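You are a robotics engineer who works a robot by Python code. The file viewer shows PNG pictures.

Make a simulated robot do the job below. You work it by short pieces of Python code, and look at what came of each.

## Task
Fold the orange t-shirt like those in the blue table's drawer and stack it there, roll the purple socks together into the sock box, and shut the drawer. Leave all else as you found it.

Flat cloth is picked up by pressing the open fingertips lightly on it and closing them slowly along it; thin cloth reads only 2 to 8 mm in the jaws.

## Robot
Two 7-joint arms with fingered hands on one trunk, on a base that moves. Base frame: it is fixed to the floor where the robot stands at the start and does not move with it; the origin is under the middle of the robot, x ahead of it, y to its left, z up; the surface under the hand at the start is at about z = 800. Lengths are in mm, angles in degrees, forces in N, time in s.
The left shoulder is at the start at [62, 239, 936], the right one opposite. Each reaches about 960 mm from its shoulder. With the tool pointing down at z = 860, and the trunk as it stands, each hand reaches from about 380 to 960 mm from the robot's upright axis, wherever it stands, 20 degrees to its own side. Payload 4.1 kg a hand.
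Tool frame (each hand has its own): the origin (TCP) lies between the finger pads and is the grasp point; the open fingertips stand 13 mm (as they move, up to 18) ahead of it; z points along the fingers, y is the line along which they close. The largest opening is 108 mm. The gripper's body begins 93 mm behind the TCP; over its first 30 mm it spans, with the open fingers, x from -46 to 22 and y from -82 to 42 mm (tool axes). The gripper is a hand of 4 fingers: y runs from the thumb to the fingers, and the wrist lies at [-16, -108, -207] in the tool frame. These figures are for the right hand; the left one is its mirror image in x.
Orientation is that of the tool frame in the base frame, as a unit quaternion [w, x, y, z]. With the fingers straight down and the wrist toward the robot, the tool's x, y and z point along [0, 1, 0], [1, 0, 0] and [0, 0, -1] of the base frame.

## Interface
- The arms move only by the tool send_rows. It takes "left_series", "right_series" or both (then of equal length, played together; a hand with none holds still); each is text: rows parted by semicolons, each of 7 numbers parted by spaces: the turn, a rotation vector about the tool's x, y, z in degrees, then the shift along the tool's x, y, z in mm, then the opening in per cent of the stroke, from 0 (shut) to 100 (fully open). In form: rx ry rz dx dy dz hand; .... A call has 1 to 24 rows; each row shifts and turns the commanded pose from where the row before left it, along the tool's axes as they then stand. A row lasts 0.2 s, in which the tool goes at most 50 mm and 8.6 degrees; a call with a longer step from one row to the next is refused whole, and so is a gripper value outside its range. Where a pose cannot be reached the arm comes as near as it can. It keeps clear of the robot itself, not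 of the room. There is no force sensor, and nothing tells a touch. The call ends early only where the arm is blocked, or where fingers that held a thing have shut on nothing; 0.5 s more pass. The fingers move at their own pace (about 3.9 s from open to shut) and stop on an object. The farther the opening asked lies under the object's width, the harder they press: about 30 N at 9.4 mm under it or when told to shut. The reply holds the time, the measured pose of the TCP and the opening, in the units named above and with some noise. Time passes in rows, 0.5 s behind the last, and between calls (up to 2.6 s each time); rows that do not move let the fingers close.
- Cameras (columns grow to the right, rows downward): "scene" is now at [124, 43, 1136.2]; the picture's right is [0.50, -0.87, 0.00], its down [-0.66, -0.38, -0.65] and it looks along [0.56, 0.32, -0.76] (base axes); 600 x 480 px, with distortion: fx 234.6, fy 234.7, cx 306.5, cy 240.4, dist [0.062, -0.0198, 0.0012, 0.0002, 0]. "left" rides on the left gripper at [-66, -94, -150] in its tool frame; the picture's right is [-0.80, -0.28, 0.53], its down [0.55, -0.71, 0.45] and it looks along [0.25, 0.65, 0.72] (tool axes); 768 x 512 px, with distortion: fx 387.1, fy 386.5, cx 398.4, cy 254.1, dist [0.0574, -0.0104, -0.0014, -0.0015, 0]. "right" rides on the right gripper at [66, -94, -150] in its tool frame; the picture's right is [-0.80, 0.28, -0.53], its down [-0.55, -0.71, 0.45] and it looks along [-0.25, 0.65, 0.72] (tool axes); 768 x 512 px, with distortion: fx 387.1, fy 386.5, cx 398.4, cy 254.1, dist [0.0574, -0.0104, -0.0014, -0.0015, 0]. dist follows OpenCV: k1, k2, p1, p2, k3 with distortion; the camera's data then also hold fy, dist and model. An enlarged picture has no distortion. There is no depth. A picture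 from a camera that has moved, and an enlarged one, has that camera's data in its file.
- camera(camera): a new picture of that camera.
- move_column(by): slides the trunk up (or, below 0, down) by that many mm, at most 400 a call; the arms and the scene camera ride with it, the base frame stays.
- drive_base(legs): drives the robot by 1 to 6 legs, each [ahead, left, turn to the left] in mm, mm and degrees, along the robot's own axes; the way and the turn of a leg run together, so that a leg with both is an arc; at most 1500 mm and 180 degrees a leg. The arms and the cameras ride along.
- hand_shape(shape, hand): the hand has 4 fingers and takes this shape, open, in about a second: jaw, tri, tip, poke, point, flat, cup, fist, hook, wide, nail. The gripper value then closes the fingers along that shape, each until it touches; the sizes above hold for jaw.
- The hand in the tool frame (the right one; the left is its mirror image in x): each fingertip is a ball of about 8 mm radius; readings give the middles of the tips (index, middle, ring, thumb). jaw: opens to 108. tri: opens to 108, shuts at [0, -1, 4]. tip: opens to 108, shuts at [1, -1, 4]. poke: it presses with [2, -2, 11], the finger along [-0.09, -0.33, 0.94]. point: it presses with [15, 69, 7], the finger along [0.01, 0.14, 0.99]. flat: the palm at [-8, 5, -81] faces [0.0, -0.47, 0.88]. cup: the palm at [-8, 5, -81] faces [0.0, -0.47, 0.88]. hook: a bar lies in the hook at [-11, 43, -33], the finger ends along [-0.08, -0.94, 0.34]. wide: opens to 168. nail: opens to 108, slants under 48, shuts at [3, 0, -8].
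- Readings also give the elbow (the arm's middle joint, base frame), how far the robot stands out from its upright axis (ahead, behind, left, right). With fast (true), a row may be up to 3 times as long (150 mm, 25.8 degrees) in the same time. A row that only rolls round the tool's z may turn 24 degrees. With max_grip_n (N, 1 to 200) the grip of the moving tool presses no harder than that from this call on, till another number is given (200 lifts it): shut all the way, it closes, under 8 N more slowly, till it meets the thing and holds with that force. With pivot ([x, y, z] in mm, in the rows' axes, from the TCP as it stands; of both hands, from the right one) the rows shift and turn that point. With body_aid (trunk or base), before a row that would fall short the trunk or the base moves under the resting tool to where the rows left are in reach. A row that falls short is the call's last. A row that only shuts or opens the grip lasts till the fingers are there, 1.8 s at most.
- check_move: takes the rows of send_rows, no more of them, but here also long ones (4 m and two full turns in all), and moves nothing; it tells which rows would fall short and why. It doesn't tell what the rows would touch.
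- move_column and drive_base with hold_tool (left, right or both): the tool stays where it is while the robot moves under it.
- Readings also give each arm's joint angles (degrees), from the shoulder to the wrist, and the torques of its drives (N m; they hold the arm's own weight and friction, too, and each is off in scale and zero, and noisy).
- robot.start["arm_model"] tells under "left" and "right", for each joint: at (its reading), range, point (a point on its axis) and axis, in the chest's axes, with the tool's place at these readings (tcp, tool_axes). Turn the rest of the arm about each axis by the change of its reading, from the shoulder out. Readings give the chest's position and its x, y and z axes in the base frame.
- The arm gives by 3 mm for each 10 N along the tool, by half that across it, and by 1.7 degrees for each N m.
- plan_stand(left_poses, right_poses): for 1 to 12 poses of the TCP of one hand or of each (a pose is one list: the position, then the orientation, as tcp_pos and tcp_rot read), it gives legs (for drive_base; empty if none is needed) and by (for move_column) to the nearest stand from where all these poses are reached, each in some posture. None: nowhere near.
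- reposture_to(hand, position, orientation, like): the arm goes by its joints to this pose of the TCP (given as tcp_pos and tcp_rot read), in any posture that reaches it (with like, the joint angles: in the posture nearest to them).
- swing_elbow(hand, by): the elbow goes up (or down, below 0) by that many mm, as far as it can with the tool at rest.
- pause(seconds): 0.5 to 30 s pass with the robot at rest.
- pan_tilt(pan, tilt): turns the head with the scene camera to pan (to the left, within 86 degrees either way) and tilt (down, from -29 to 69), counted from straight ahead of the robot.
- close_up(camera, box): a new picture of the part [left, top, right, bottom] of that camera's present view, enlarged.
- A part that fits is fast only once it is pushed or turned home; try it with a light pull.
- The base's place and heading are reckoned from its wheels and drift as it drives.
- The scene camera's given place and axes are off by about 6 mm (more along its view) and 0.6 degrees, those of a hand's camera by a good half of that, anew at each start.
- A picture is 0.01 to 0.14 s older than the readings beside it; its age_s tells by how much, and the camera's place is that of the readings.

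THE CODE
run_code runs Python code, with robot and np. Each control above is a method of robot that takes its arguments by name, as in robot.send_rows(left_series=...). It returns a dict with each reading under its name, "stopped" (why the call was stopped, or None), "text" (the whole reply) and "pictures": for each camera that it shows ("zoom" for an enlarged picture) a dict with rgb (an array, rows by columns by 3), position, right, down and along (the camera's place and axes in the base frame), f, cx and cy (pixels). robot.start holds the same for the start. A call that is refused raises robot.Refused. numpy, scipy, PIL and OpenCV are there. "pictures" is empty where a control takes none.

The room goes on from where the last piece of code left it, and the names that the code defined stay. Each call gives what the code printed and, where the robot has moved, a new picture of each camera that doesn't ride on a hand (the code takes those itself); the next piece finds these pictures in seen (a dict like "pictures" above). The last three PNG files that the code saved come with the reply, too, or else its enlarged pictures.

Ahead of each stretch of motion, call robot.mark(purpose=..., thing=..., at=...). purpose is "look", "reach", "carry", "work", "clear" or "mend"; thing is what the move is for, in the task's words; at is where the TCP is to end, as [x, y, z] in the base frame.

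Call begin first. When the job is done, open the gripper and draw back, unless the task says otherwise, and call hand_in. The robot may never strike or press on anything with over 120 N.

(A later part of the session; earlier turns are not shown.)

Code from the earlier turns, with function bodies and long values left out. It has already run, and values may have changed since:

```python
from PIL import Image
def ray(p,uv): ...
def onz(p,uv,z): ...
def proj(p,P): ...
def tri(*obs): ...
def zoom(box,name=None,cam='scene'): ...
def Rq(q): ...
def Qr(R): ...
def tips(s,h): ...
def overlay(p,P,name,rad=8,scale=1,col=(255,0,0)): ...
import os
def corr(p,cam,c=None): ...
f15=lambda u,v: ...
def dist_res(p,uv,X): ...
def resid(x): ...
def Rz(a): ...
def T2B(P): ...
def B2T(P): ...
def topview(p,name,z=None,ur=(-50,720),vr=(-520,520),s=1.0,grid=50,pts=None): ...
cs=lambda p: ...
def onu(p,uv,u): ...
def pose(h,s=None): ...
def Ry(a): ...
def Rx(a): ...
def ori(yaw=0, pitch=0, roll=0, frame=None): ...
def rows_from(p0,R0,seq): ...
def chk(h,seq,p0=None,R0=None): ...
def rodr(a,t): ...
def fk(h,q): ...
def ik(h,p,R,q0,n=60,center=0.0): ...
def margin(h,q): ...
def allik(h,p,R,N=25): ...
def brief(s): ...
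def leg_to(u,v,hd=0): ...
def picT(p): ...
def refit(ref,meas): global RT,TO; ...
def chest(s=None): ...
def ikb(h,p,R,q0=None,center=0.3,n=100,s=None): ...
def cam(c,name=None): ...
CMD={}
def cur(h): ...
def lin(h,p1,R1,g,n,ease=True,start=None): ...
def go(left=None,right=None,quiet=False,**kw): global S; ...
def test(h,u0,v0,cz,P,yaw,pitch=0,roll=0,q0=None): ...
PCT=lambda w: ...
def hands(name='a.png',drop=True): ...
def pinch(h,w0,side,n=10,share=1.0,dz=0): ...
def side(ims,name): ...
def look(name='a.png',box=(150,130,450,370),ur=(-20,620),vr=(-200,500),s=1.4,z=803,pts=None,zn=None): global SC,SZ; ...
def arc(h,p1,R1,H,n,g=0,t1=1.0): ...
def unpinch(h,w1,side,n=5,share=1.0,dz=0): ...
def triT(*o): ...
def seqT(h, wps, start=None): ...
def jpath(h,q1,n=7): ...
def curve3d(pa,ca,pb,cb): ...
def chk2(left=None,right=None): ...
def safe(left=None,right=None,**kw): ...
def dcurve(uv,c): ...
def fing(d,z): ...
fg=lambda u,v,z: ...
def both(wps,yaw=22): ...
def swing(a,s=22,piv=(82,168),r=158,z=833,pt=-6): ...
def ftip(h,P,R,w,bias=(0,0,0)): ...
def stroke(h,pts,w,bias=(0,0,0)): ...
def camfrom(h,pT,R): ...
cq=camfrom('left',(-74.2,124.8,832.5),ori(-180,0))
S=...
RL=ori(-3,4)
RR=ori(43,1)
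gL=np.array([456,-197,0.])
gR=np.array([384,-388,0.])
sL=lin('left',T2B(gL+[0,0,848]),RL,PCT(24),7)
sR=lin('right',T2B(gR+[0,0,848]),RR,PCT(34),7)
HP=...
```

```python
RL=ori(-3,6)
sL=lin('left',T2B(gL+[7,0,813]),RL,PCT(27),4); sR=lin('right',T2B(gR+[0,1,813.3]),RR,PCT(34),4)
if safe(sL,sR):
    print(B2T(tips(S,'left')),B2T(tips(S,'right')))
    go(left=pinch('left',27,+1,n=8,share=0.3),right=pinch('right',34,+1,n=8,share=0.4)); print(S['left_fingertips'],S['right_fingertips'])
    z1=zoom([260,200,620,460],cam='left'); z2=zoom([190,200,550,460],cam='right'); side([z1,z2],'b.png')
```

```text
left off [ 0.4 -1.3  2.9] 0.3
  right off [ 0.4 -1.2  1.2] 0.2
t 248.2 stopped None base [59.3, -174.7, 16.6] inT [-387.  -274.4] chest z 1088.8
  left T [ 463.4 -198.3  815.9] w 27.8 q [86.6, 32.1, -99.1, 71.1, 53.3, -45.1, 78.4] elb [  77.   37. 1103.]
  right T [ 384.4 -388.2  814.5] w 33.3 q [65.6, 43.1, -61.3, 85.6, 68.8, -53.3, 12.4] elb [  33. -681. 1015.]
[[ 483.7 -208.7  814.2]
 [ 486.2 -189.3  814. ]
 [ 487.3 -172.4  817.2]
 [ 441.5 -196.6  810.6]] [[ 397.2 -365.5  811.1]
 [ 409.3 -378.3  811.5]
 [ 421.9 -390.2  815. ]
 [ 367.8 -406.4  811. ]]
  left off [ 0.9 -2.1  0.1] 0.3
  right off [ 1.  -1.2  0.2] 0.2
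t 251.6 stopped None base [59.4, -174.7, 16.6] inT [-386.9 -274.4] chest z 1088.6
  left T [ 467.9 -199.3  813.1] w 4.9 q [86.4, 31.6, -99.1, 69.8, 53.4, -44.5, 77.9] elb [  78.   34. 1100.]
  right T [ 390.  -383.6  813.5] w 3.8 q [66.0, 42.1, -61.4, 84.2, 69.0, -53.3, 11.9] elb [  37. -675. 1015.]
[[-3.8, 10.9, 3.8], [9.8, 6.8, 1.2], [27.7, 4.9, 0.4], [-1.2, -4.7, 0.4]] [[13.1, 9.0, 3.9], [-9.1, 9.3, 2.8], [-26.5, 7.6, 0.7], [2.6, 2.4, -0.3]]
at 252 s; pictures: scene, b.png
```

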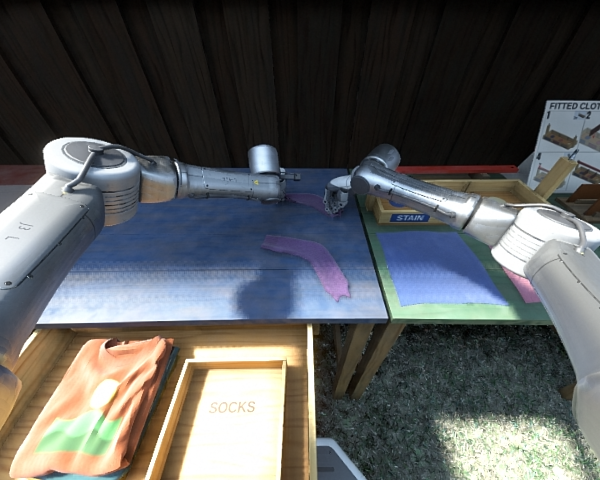

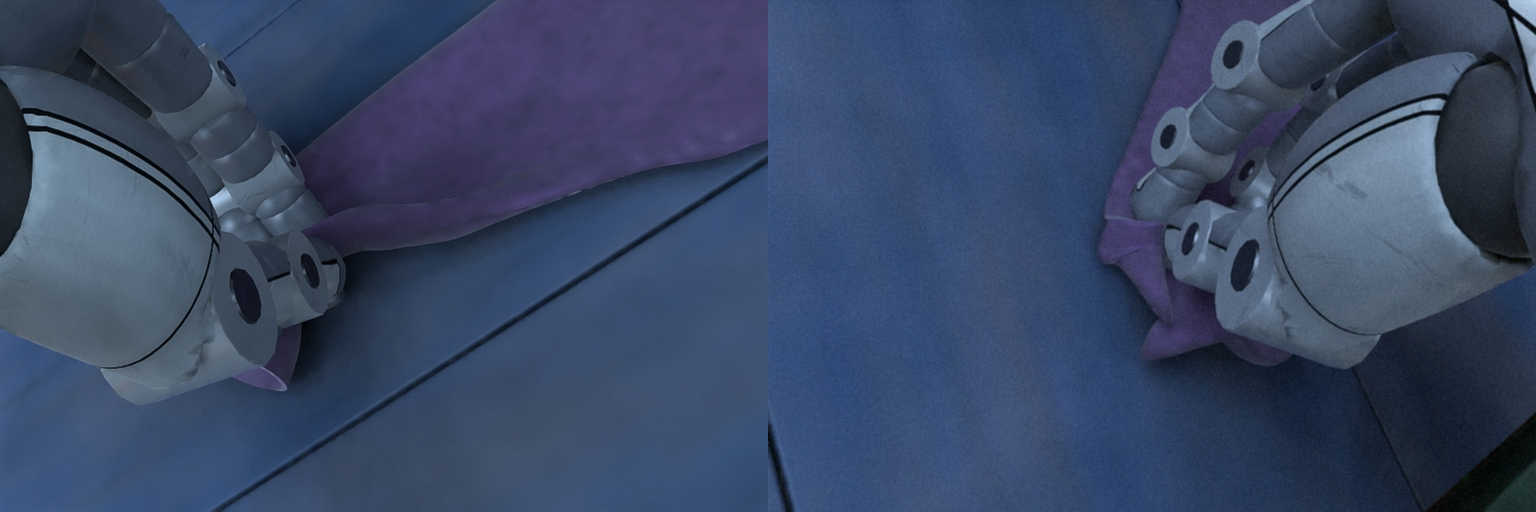

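```python
robot.mark(purpose='carry',thing='far purple sock',at=T2B([236,-201,822]).round().tolist())
RL2=ori(-21,6); RR2=ori(25,1)
sL=seqT('left',[((466,-199,840),RL,0,2),((436,-201,895),RL2,0,5)]); sR=seqT('right',[((386,-382,840),RR,0,2),((306,-353,895),RR2,0,5)])
if safe(sL,sR):
    HP=hands('b.png'); z0=zoom([220,140,400,320],'a.png')
```

```text
left off [ 1.4 -0.4 -0.8] 0.2
  right off [ 0.4 -0.7 -0.1] 0.2
t 253.7 stopped None base [59.4, -174.7, 16.6] inT [-386.9 -274.4] chest z 1088.3
  left T [ 437.4 -201.4  894.2] w 0.6 q [93.0, 41.1, -97.5, 81.6, 65.3, -38.5, 57.3] elb [  63.   79. 1162.]
  right T [ 306.4 -353.7  894.9] w 0.6 q [67.6, 47.4, -60.3, 109.3, 52.9, -70.9, 51.5] elb [  28. -701. 1040.]
at 255 s; pictures: scene, b.png, a.png
```

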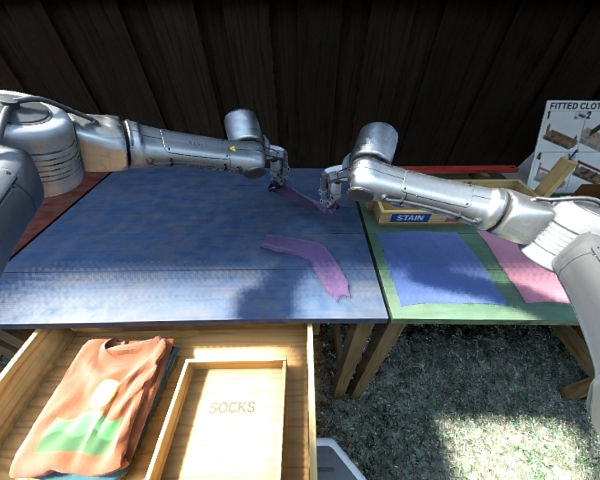

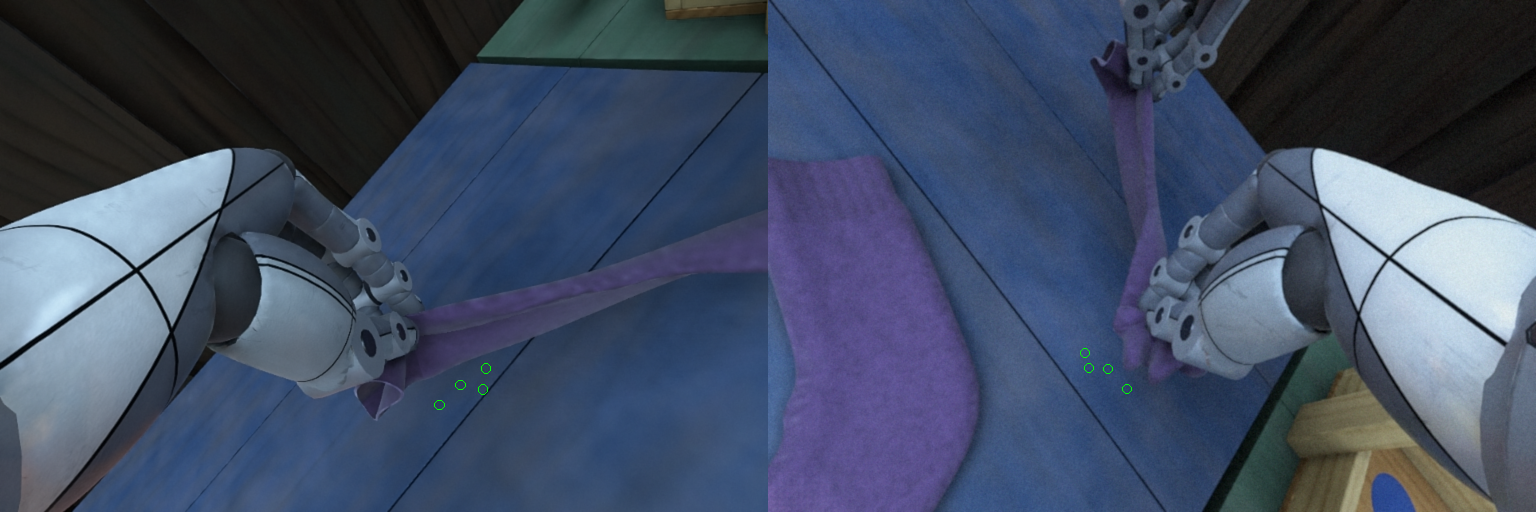

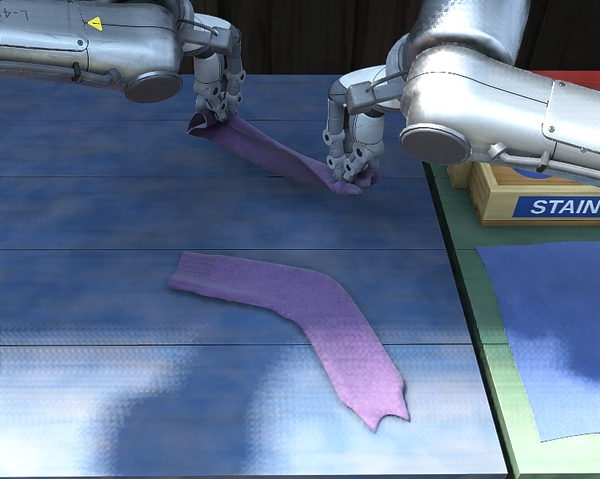

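```python
S=robot.drive_base(legs=[[-175,-20,0]]); CMD.clear(); brief(S)
HP=hands('b.png'); _=look('c.png',box=(220,130,400,290),zn='a.png',ur=(-20,450),vr=(-500,-80),s=2,z=805)
```

```text
t 259.8 stopped None base [-102.0, -242.6, 16.9] inT [-560.9 -294. ] chest z 1088.3
  left T [ 262.5 -221.4  893. ] w 0.0 q [93.0, 41.0, -97.5, 81.6, 65.4, -38.5, 57.4] elb [-113.   59. 1162.]
  right T [ 132.3 -373.8  894.3] w 1.4 q [67.6, 47.4, -60.3, 109.3, 52.9, -70.8, 51.3] elb [-148. -721. 1040.]
at 261 s; pictures: scene, b.png, a.png, c.png
```

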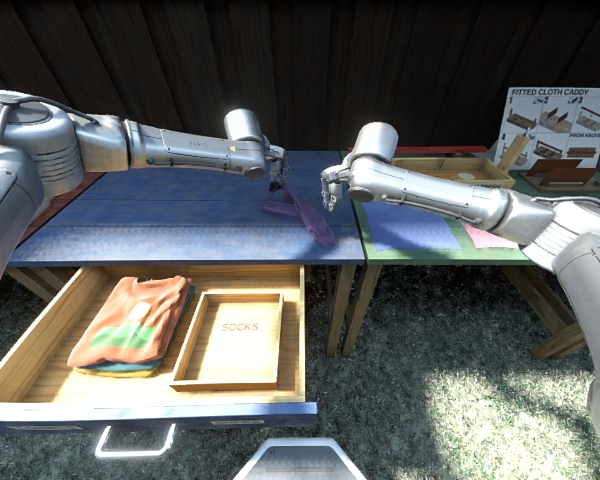

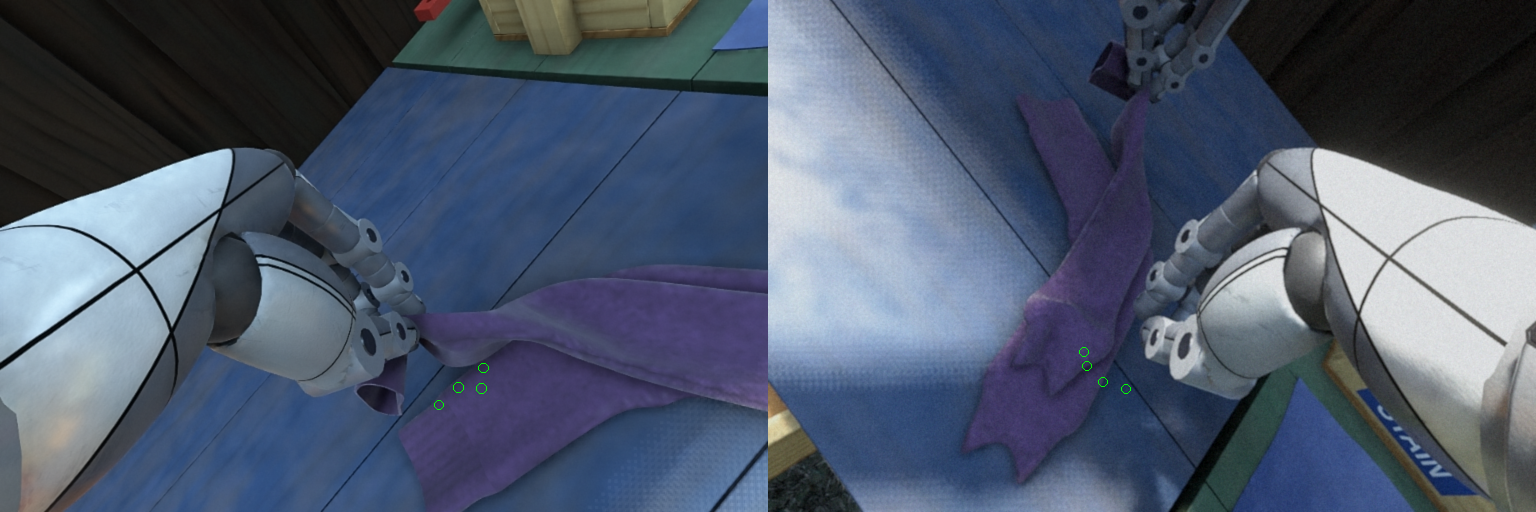

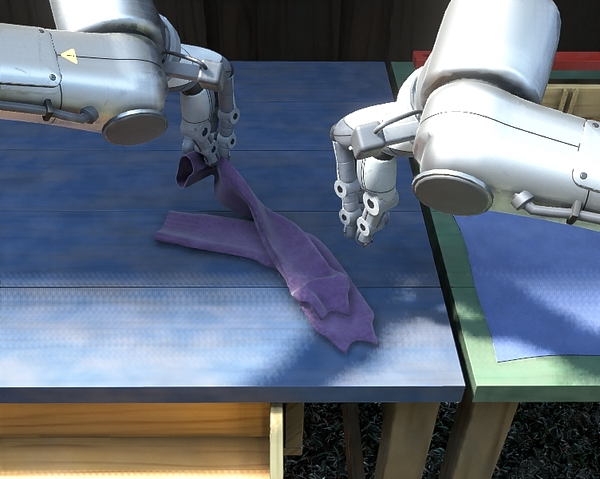

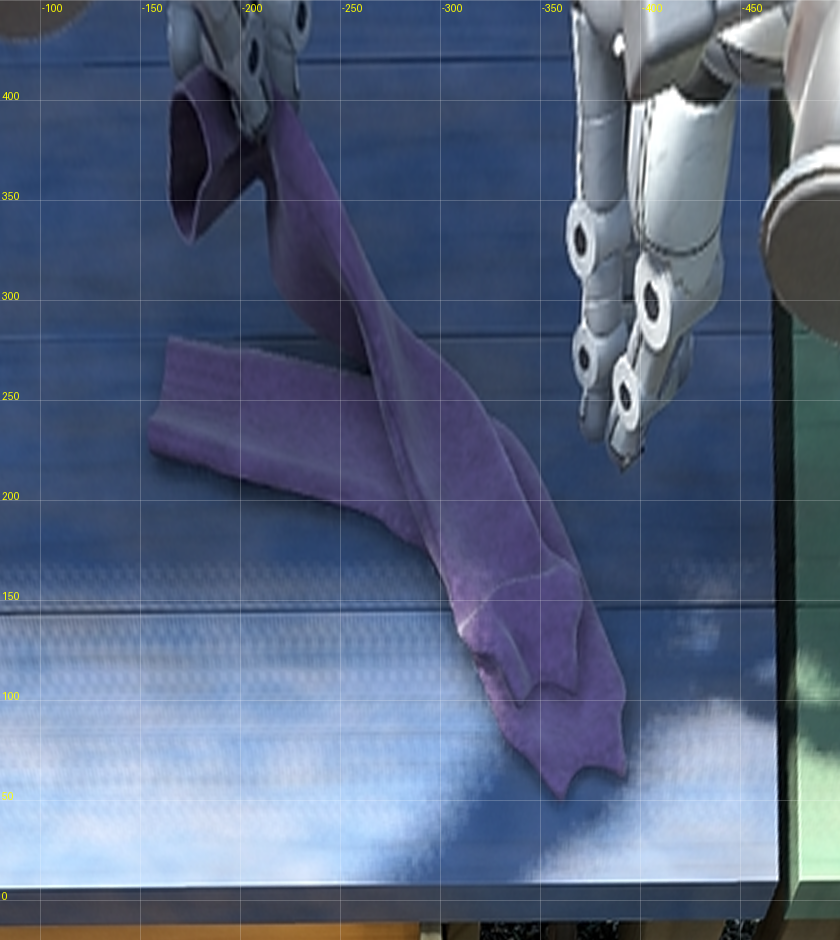

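```python
robot.mark(purpose='mend',thing='far purple sock',at=T2B([82,-366,824]).round().tolist())
sR=seqT('right',[((126,-348,850),RR2,0,2),((124,-346,824),RR2,0,3),((80,-367,824),RR2,0,7),((78,-370,860),RR2,0,2)])
sL=[cur('left')+(0,)]*5+seqT('left',[((252,-216,858),RL2,0,3),((238,-204,829),RL2,0,4),((237,-203,826),RL2,0,2)])
if safe(sL,sR):
    HP=hands('b.png'); _=look('c.png',box=(220,130,400,290),zn='a.png',ur=(-20,450),vr=(-500,-80),s=2,z=810)
```

```text
left off [-0.6  0.2  0.3] 0.3
  right off [-1.3 -0.  -0.1] 0.2
t 264.6 stopped None base [-101.9, -242.6, 16.9] inT [-560.8 -294. ] chest z 1088.2
  left T [ 236.4 -202.8  826.3] w 0.0 q [85.0, 43.5, -96.8, 86.6, 52.1, -37.1, 65.5] elb [-121.   89. 1116.]
  right T [  76.7 -370.   859.9] w 1.4 q [62.0, 48.9, -61.8, 119.3, 45.7, -73.1, 58.3] elb [-165. -739. 1012.]
at 265 s; pictures: scene, b.png, a.png, c.png
```

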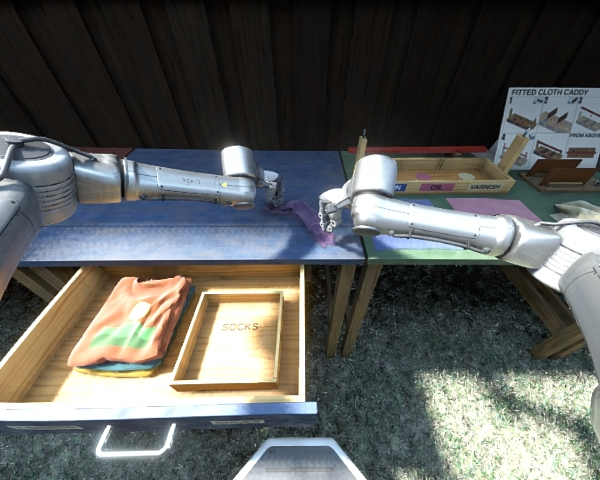

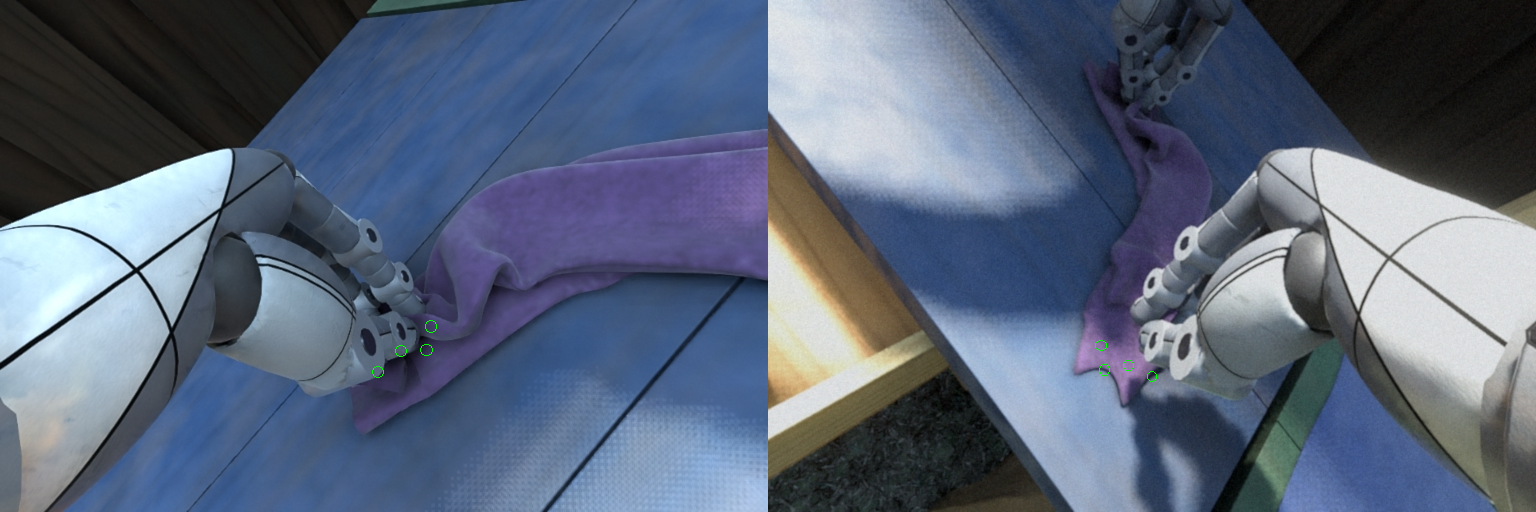

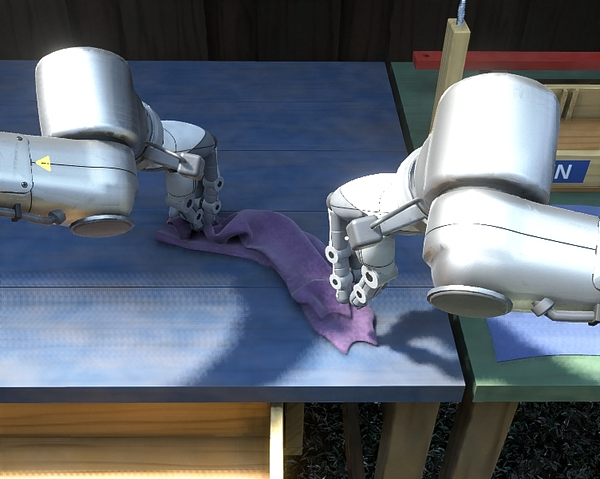

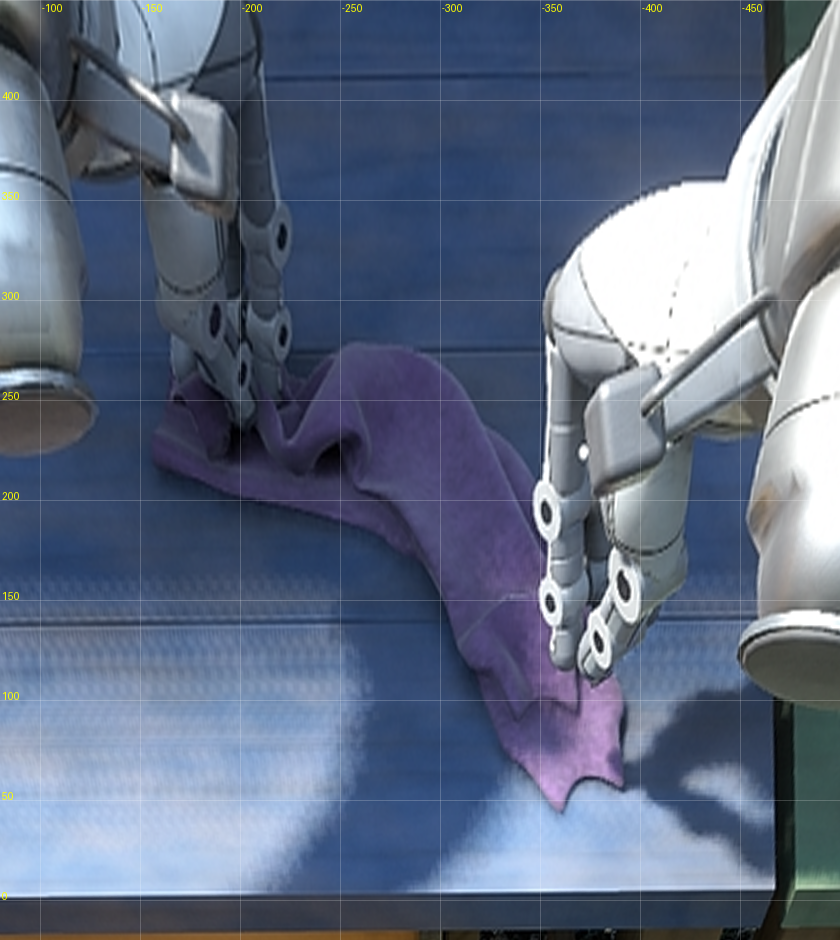

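```python
print(S['right_fingertips'])
sR=seqT('right',[((122,-347,835),RR2,0,3),((122,-346,819.5),RR2,0,2),((77,-367,819.5),RR2,0,7),((72,-372,858),RR2,0,2)])
sL=seqT('left',[((238,-204,836),RL2,0,5),((236,-202,832),RL2,0,7),((235,-201,825),RL2,0,2)])
if safe(sL,sR):
    HP=hands('b.png'); _=look('c.png',box=(220,130,400,290),zn='a.png',ur=(-20,450),vr=(-500,-80),s=2,z=810)
```

```text
[[10.3, 4.9, 4.7], [-10.5, 2.6, 3.9], [-27.2, 4.1, -0.3], [2.5, -6.9, 1.0]]
  left off [-0.4  0.3  1.4] 0.3
  right off [-1.  -0.1  0.2] 0.3
t 267.9 stopped None base [-101.9, -242.6, 16.9] inT [-560.8 -294. ] chest z 1089.0
  left T [ 234.6 -200.7  826.4] w 0.0 q [85.4, 43.8, -97.7, 87.1, 51.8, -36.6, 66.2] elb [-122.   90. 1120.]
  right T [  71.  -372.1  858.2] w 0.0 q [61.3, 49.3, -61.8, 120.4, 45.0, -73.3, 58.7] elb [-169. -742. 1010.]
at 268 s; pictures: scene, b.png, a.png, c.png
```

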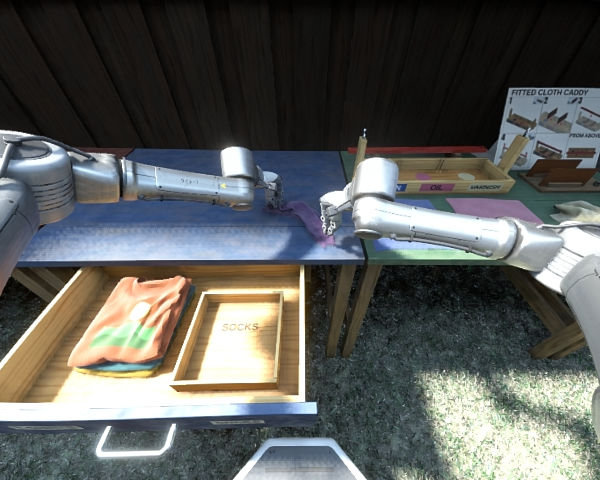

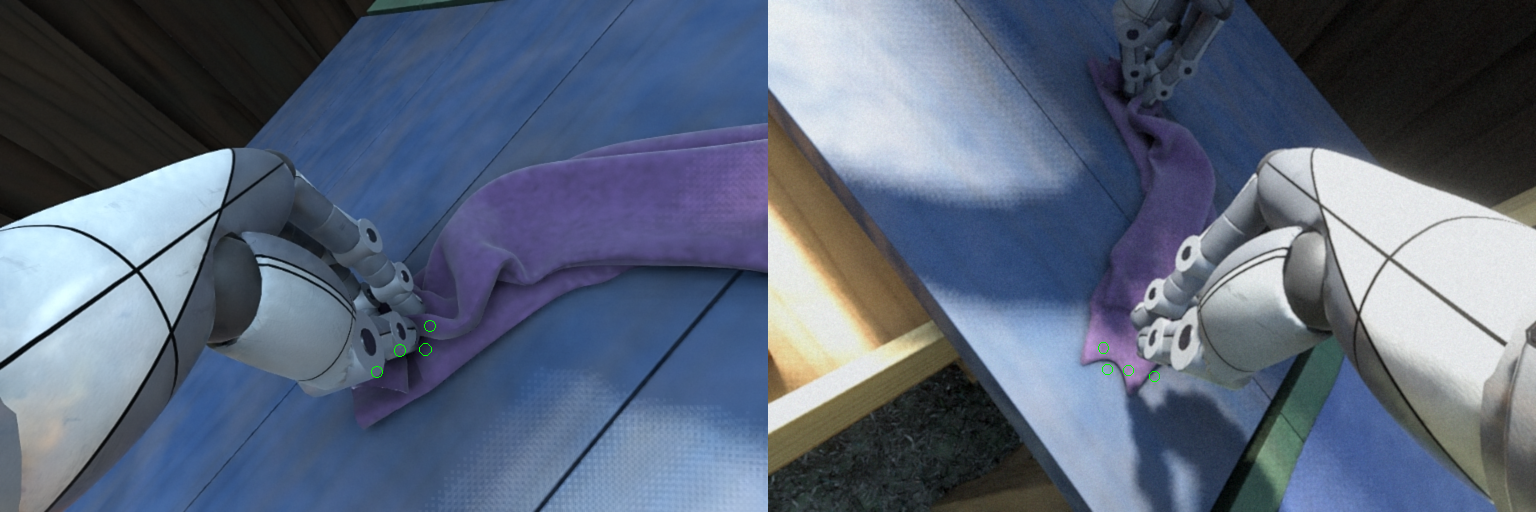

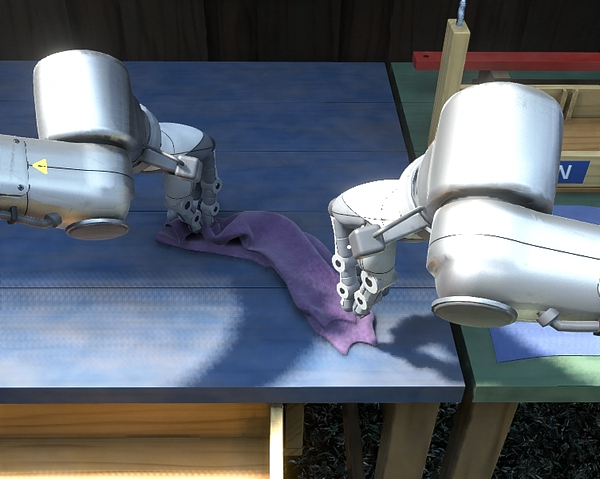

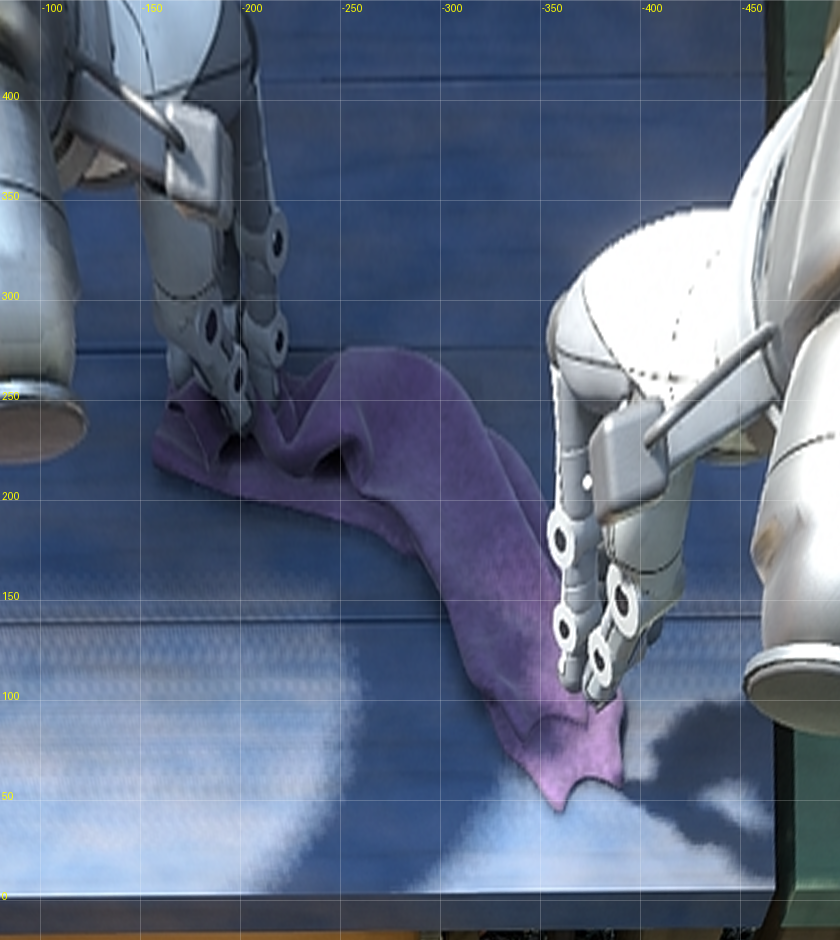

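```python
sR=seqT('right',[((140,-338,838),RR2,0,3),((142,-337,815.5),RR2,0,2)])
sL=seqT('left',[((233,-198,824),RL2,0,3),((232,-197,817),RL2,0,2)])
go(left=sL,right=sR)
sR=seqT('right',[((110,-353,815.5),RR2,0,6),((108,-356,860),RR2,10,2)])
if safe(right=sR):
    HP=hands('b.png'); _=look('c.png',box=(220,130,400,290),zn='a.png',ur=(-20,450),vr=(-500,-80),s=2,z=810)
```

```text
left off [-0.3  0.3  1. ] 0.3
  right off [-0.7  0.3  0.4] 0.2
t 269.9 stopped None base [-101.9, -242.6, 16.9] inT [-560.8 -294. ] chest z 1089.1
  left T [ 231.7 -196.7  818. ] w 0.0 q [84.3, 44.2, -97.5, 87.5, 50.3, -36.5, 66.9] elb [-123.   95. 1113.]
  right T [ 141.3 -336.7  815.9] w 0.0 q [62.8, 39.6, -64.2, 102.5, 43.6, -66.8, 52.6] elb [-141. -686.  988.]
  right off [-1.2 -0.2 -0.1] 0.3
t 272.2 stopped None base [-101.9, -242.6, 16.9] inT [-560.8 -294. ] chest z 1088.4
  left T [ 231.8 -196.8  818. ] w 0.0 q [84.3, 44.2, -97.5, 87.5, 50.4, -36.5, 66.8] elb [-123.   95. 1113.]
  right T [ 106.8 -356.2  859.9] w 7.8 q [63.8, 45.4, -61.7, 112.7, 46.7, -71.8, 55.4] elb [-152. -717. 1011.]
at 272 s; pictures: scene, b.png, a.png, c.png
```

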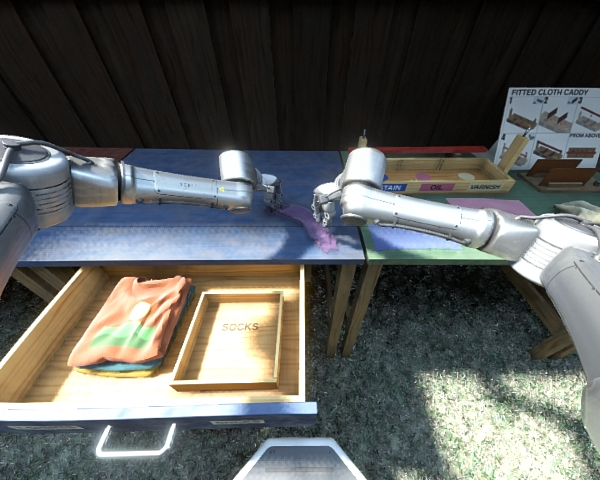

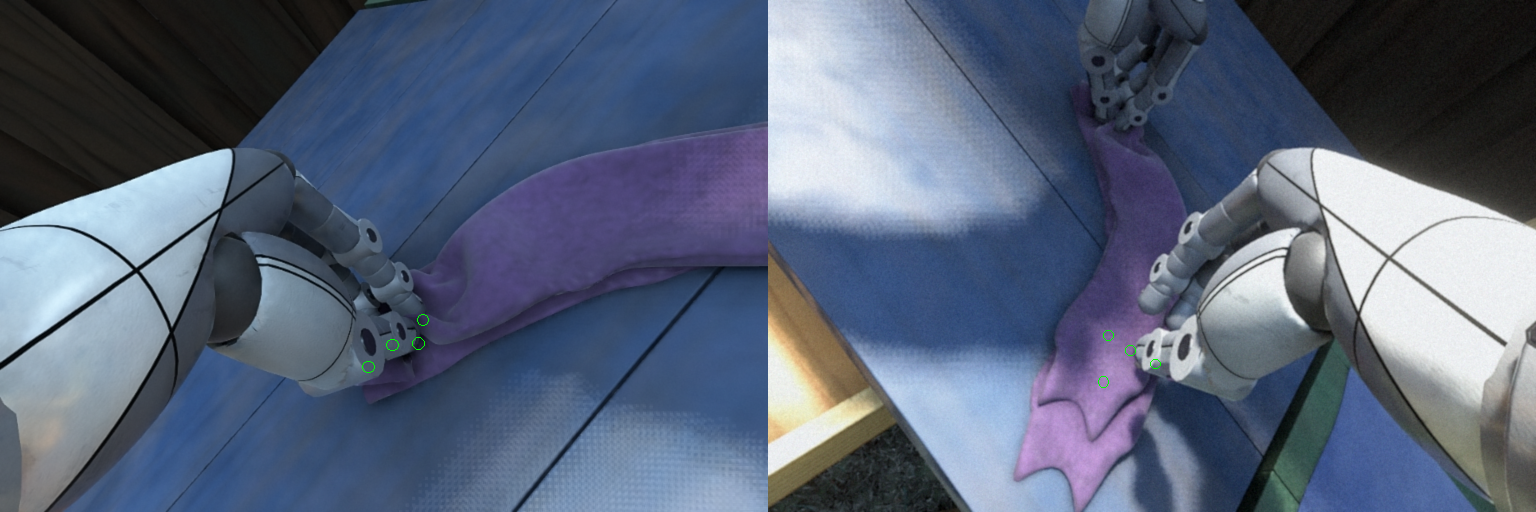

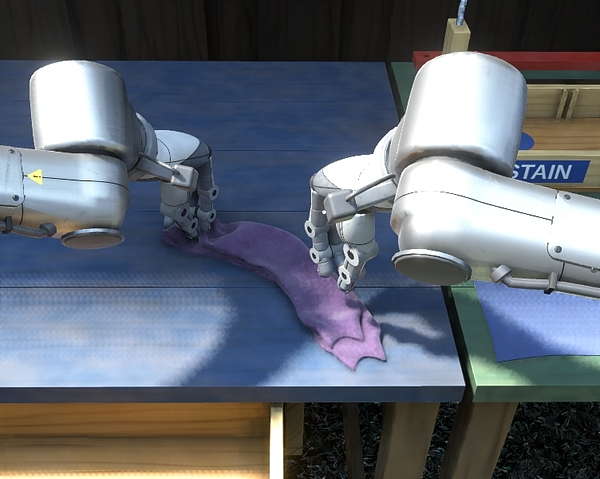

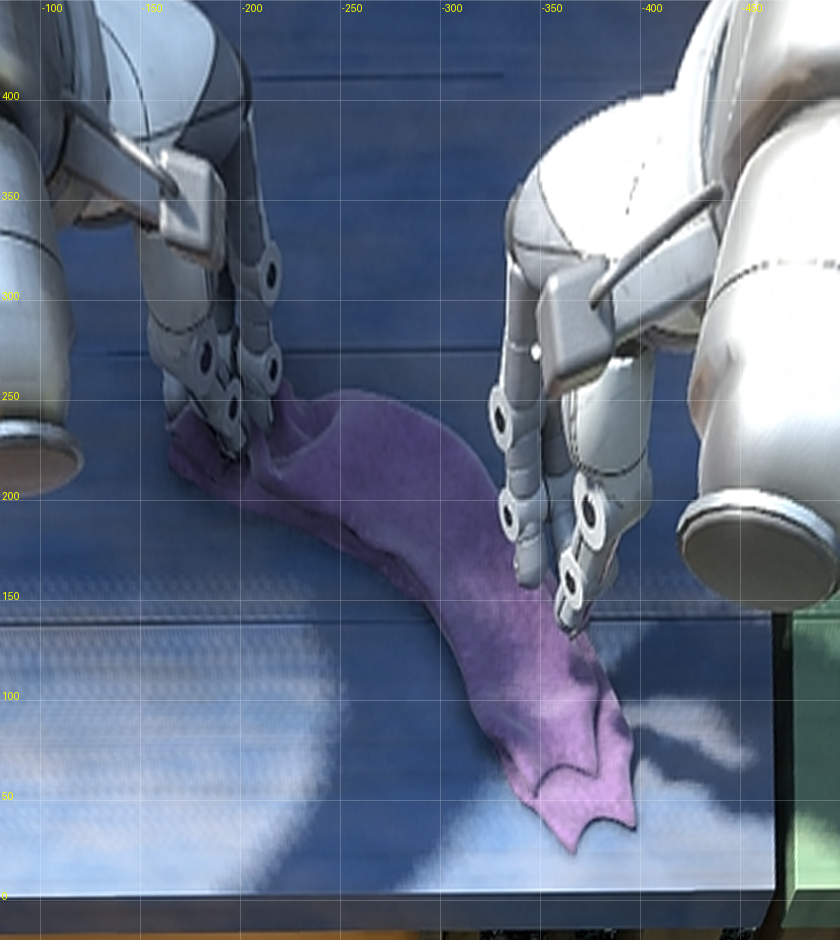

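```python
brief(S)
look('a.png',box=(220,130,400,290), ur=(-20,450), vr=(-500,-80), s=2, zn='b.png')
P=hands('c.png')
print(S['text'])
```

```text
t 272.2 stopped None base [-101.9, -242.6, 16.9] inT [-560.8 -294. ] chest z 1088.4
  left T [ 231.8 -196.8  818. ] w 0.0 q [84.3, 44.2, -97.5, 87.5, 50.4, -36.5, 66.8] elb [-123.   95. 1113.]
  right T [ 106.8 -356.2  859.9] w 7.8 q [63.8, 45.4, -61.7, 112.7, 46.7, -71.8, 55.4] elb [-152. -717. 1011.]
time: 272.2
left_tcp_pos: [631.1, 74.4, 818.0]
left_tcp_rot: [0.039, 0.733, 0.678, 0.034]
left_width: 0.0
left_shape: jaw
left_fingertips: [[-9.4, 8.8, 5.4], [11.1, 5.8, 3.2], [27.8, 2.3, 0.0], [-2.9, -1.8, 1.7]]
left_joint angles: [84.3, 44.2, -97.5, 87.5, 50.4, -36.5, 66.8]
left_joint torques: [29.09, 9.82, 7.72, -1.83, -1.16, 0.35, 0.14]
left_elbow: [208.0, 254.0, 1113.0]
right_tcp_pos: [556.1, -113.8, 859.9]
right_tcp_rot: [0.004, 0.41, 0.912, 0.01]
right_width: 7.8
right_shape: jaw
right_fingertips: [[8.3, 12.9, 4.0], [-8.3, 11.9, 4.1], [-27.0, 12.7, 0.1], [0.1, -13.1, 3.1]]
right_joint angles: [63.8, 45.4, -61.7, 112.7, 46.7, -71.8, 55.4]
right_joint torques: [22.89, 5.48, 9.28, 1.69, -1.43, 0.19, -0.06]
right_elbow: [410.0, -533.0, 1011.0]
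right joints allow a turn about the tool's z of: [120.0, -210.0]
trunk travel left (down, up): [-595.0, 345.0]
robot x, y, heading: [-101.9, -242.6, 16.9]
stands out: [850.0, 290.0, 470.0, 500.0]
chest position: [-101.0, -241.6, 1088.4]
chest axes: [[0.9573, 0.2891, -0.0049], [-0.2891, 0.9573, 0.0], [0.0047, 0.0014, 1.0]]
head pan, tilt: [0.1, 45.0]
at 272 s; pictures: b.png, a.png, c.png
```

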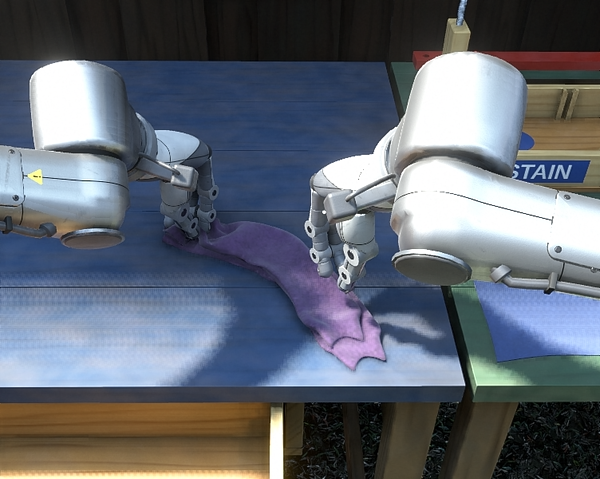

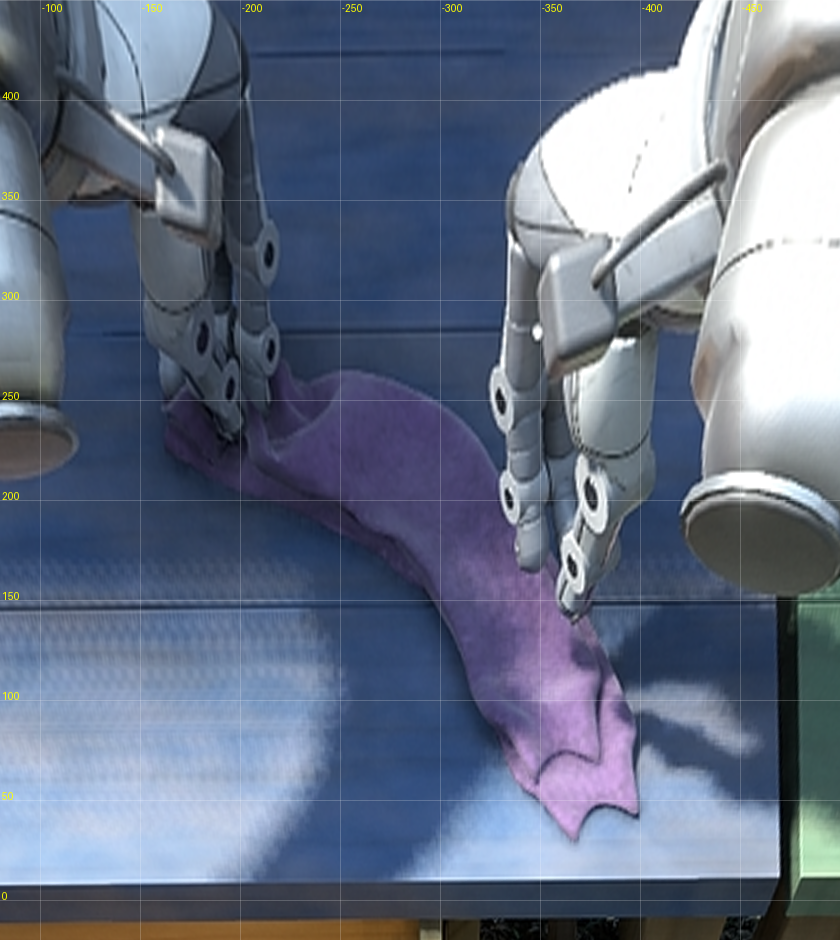

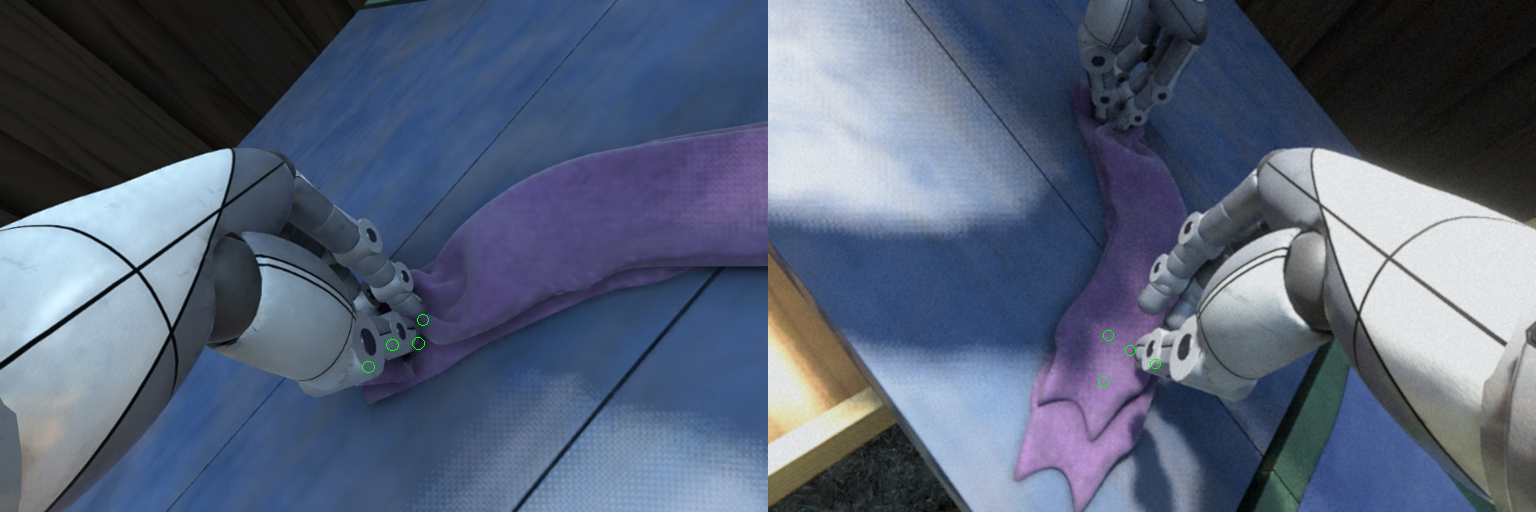

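```python
robot.mark(purpose='clear',thing='purple socks',at=T2B([190,-40,900]).tolist())
pL,RL=cur('left'); print(B2T(pL))
PL=B2T(pL)
a=unpinch('left',30,0,n=4,dz=3)
b=seqT('left',[(PL+[0,0,14],RL,34,2),(PL+[-3,5,50],RL,36,2),([210,-130,900],ori(-21,6),36,2),([170,-30,905],ori(-21,6),36,3)],start=a[-1])
safe(left=a+b)
look('a.png',box=(220,130,400,290), ur=(-20,450), vr=(-500,-80), s=2, zn='b.png')
P=hands('c.png')
```

```text
[ 232. -197.  817.]
  left off [-0.7  1.   0.5] 0.3
t 277.4 stopped None base [-101.9, -242.6, 16.9] inT [-560.8 -294. ] chest z 1088.3
  left T [169.3 -29.  905.5] w 33.1 q [90.5, 70.7, -100.2, 105.8, 62.5, -32.8, 53.0] elb [-224.  219. 1192.]
  right T [ 106.4 -355.3  860.1] w 9.3 q [63.8, 45.4, -61.7, 112.7, 46.8, -71.8, 55.4] elb [-151. -717. 1011.]
at 277 s; pictures: scene, b.png, a.png, c.png
```

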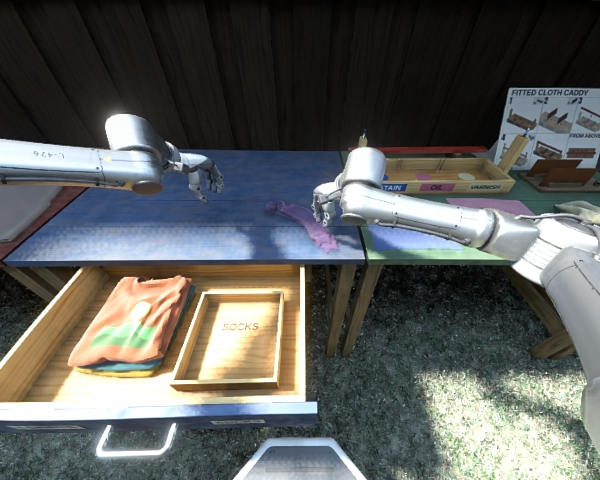

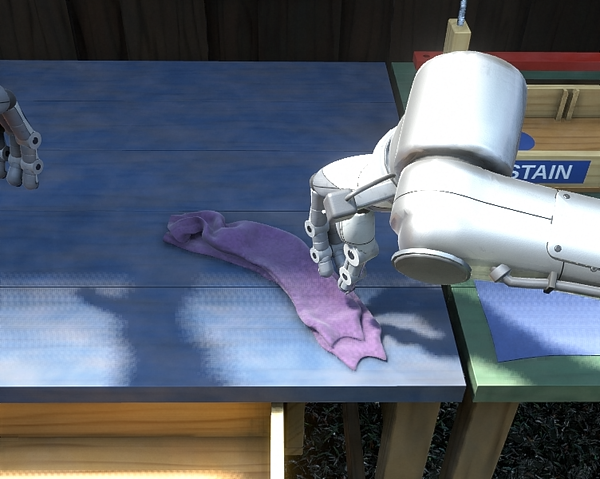

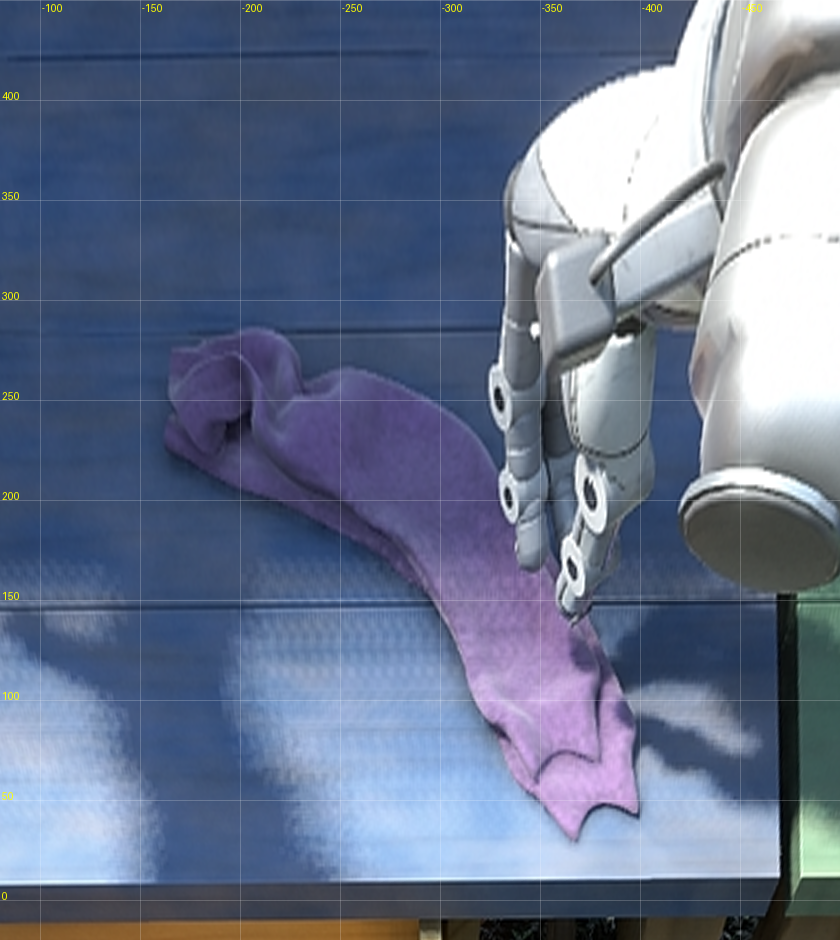

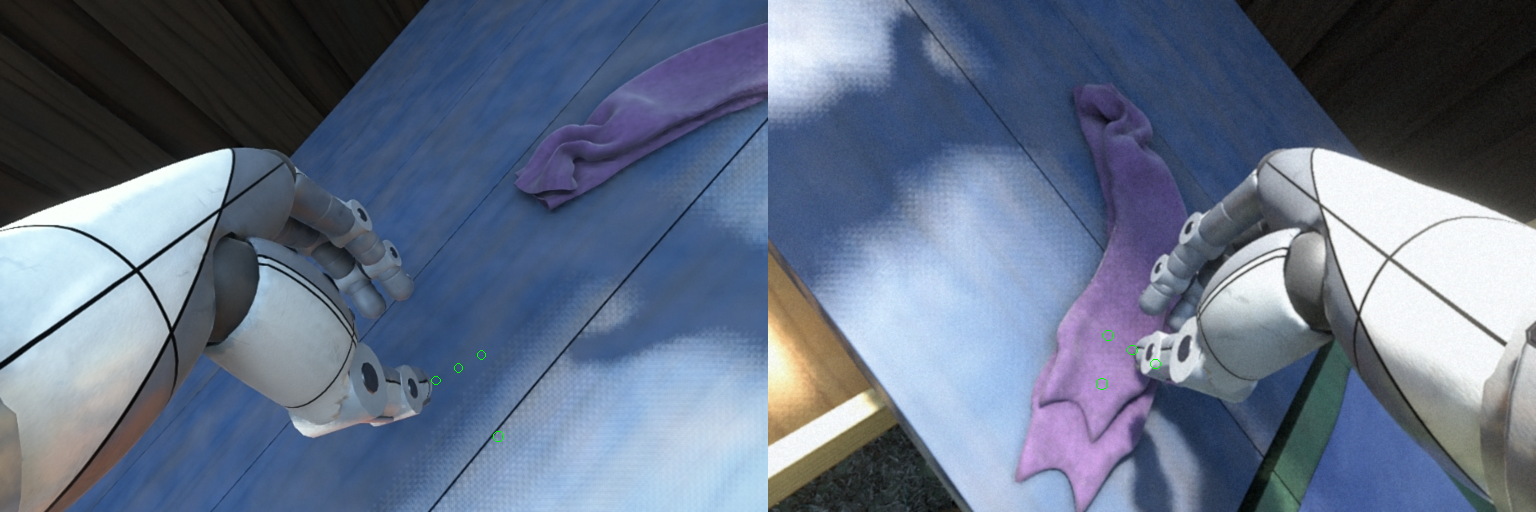

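```python
z1=zoom([480,60,768,252],'a.png','left')
z2=zoom([250,60,450,200],'b.png','right')
z3=zoom([250,185,350,265],'c.png')
```

```text
at 277 s; pictures: a.png, b.png, c.png
```

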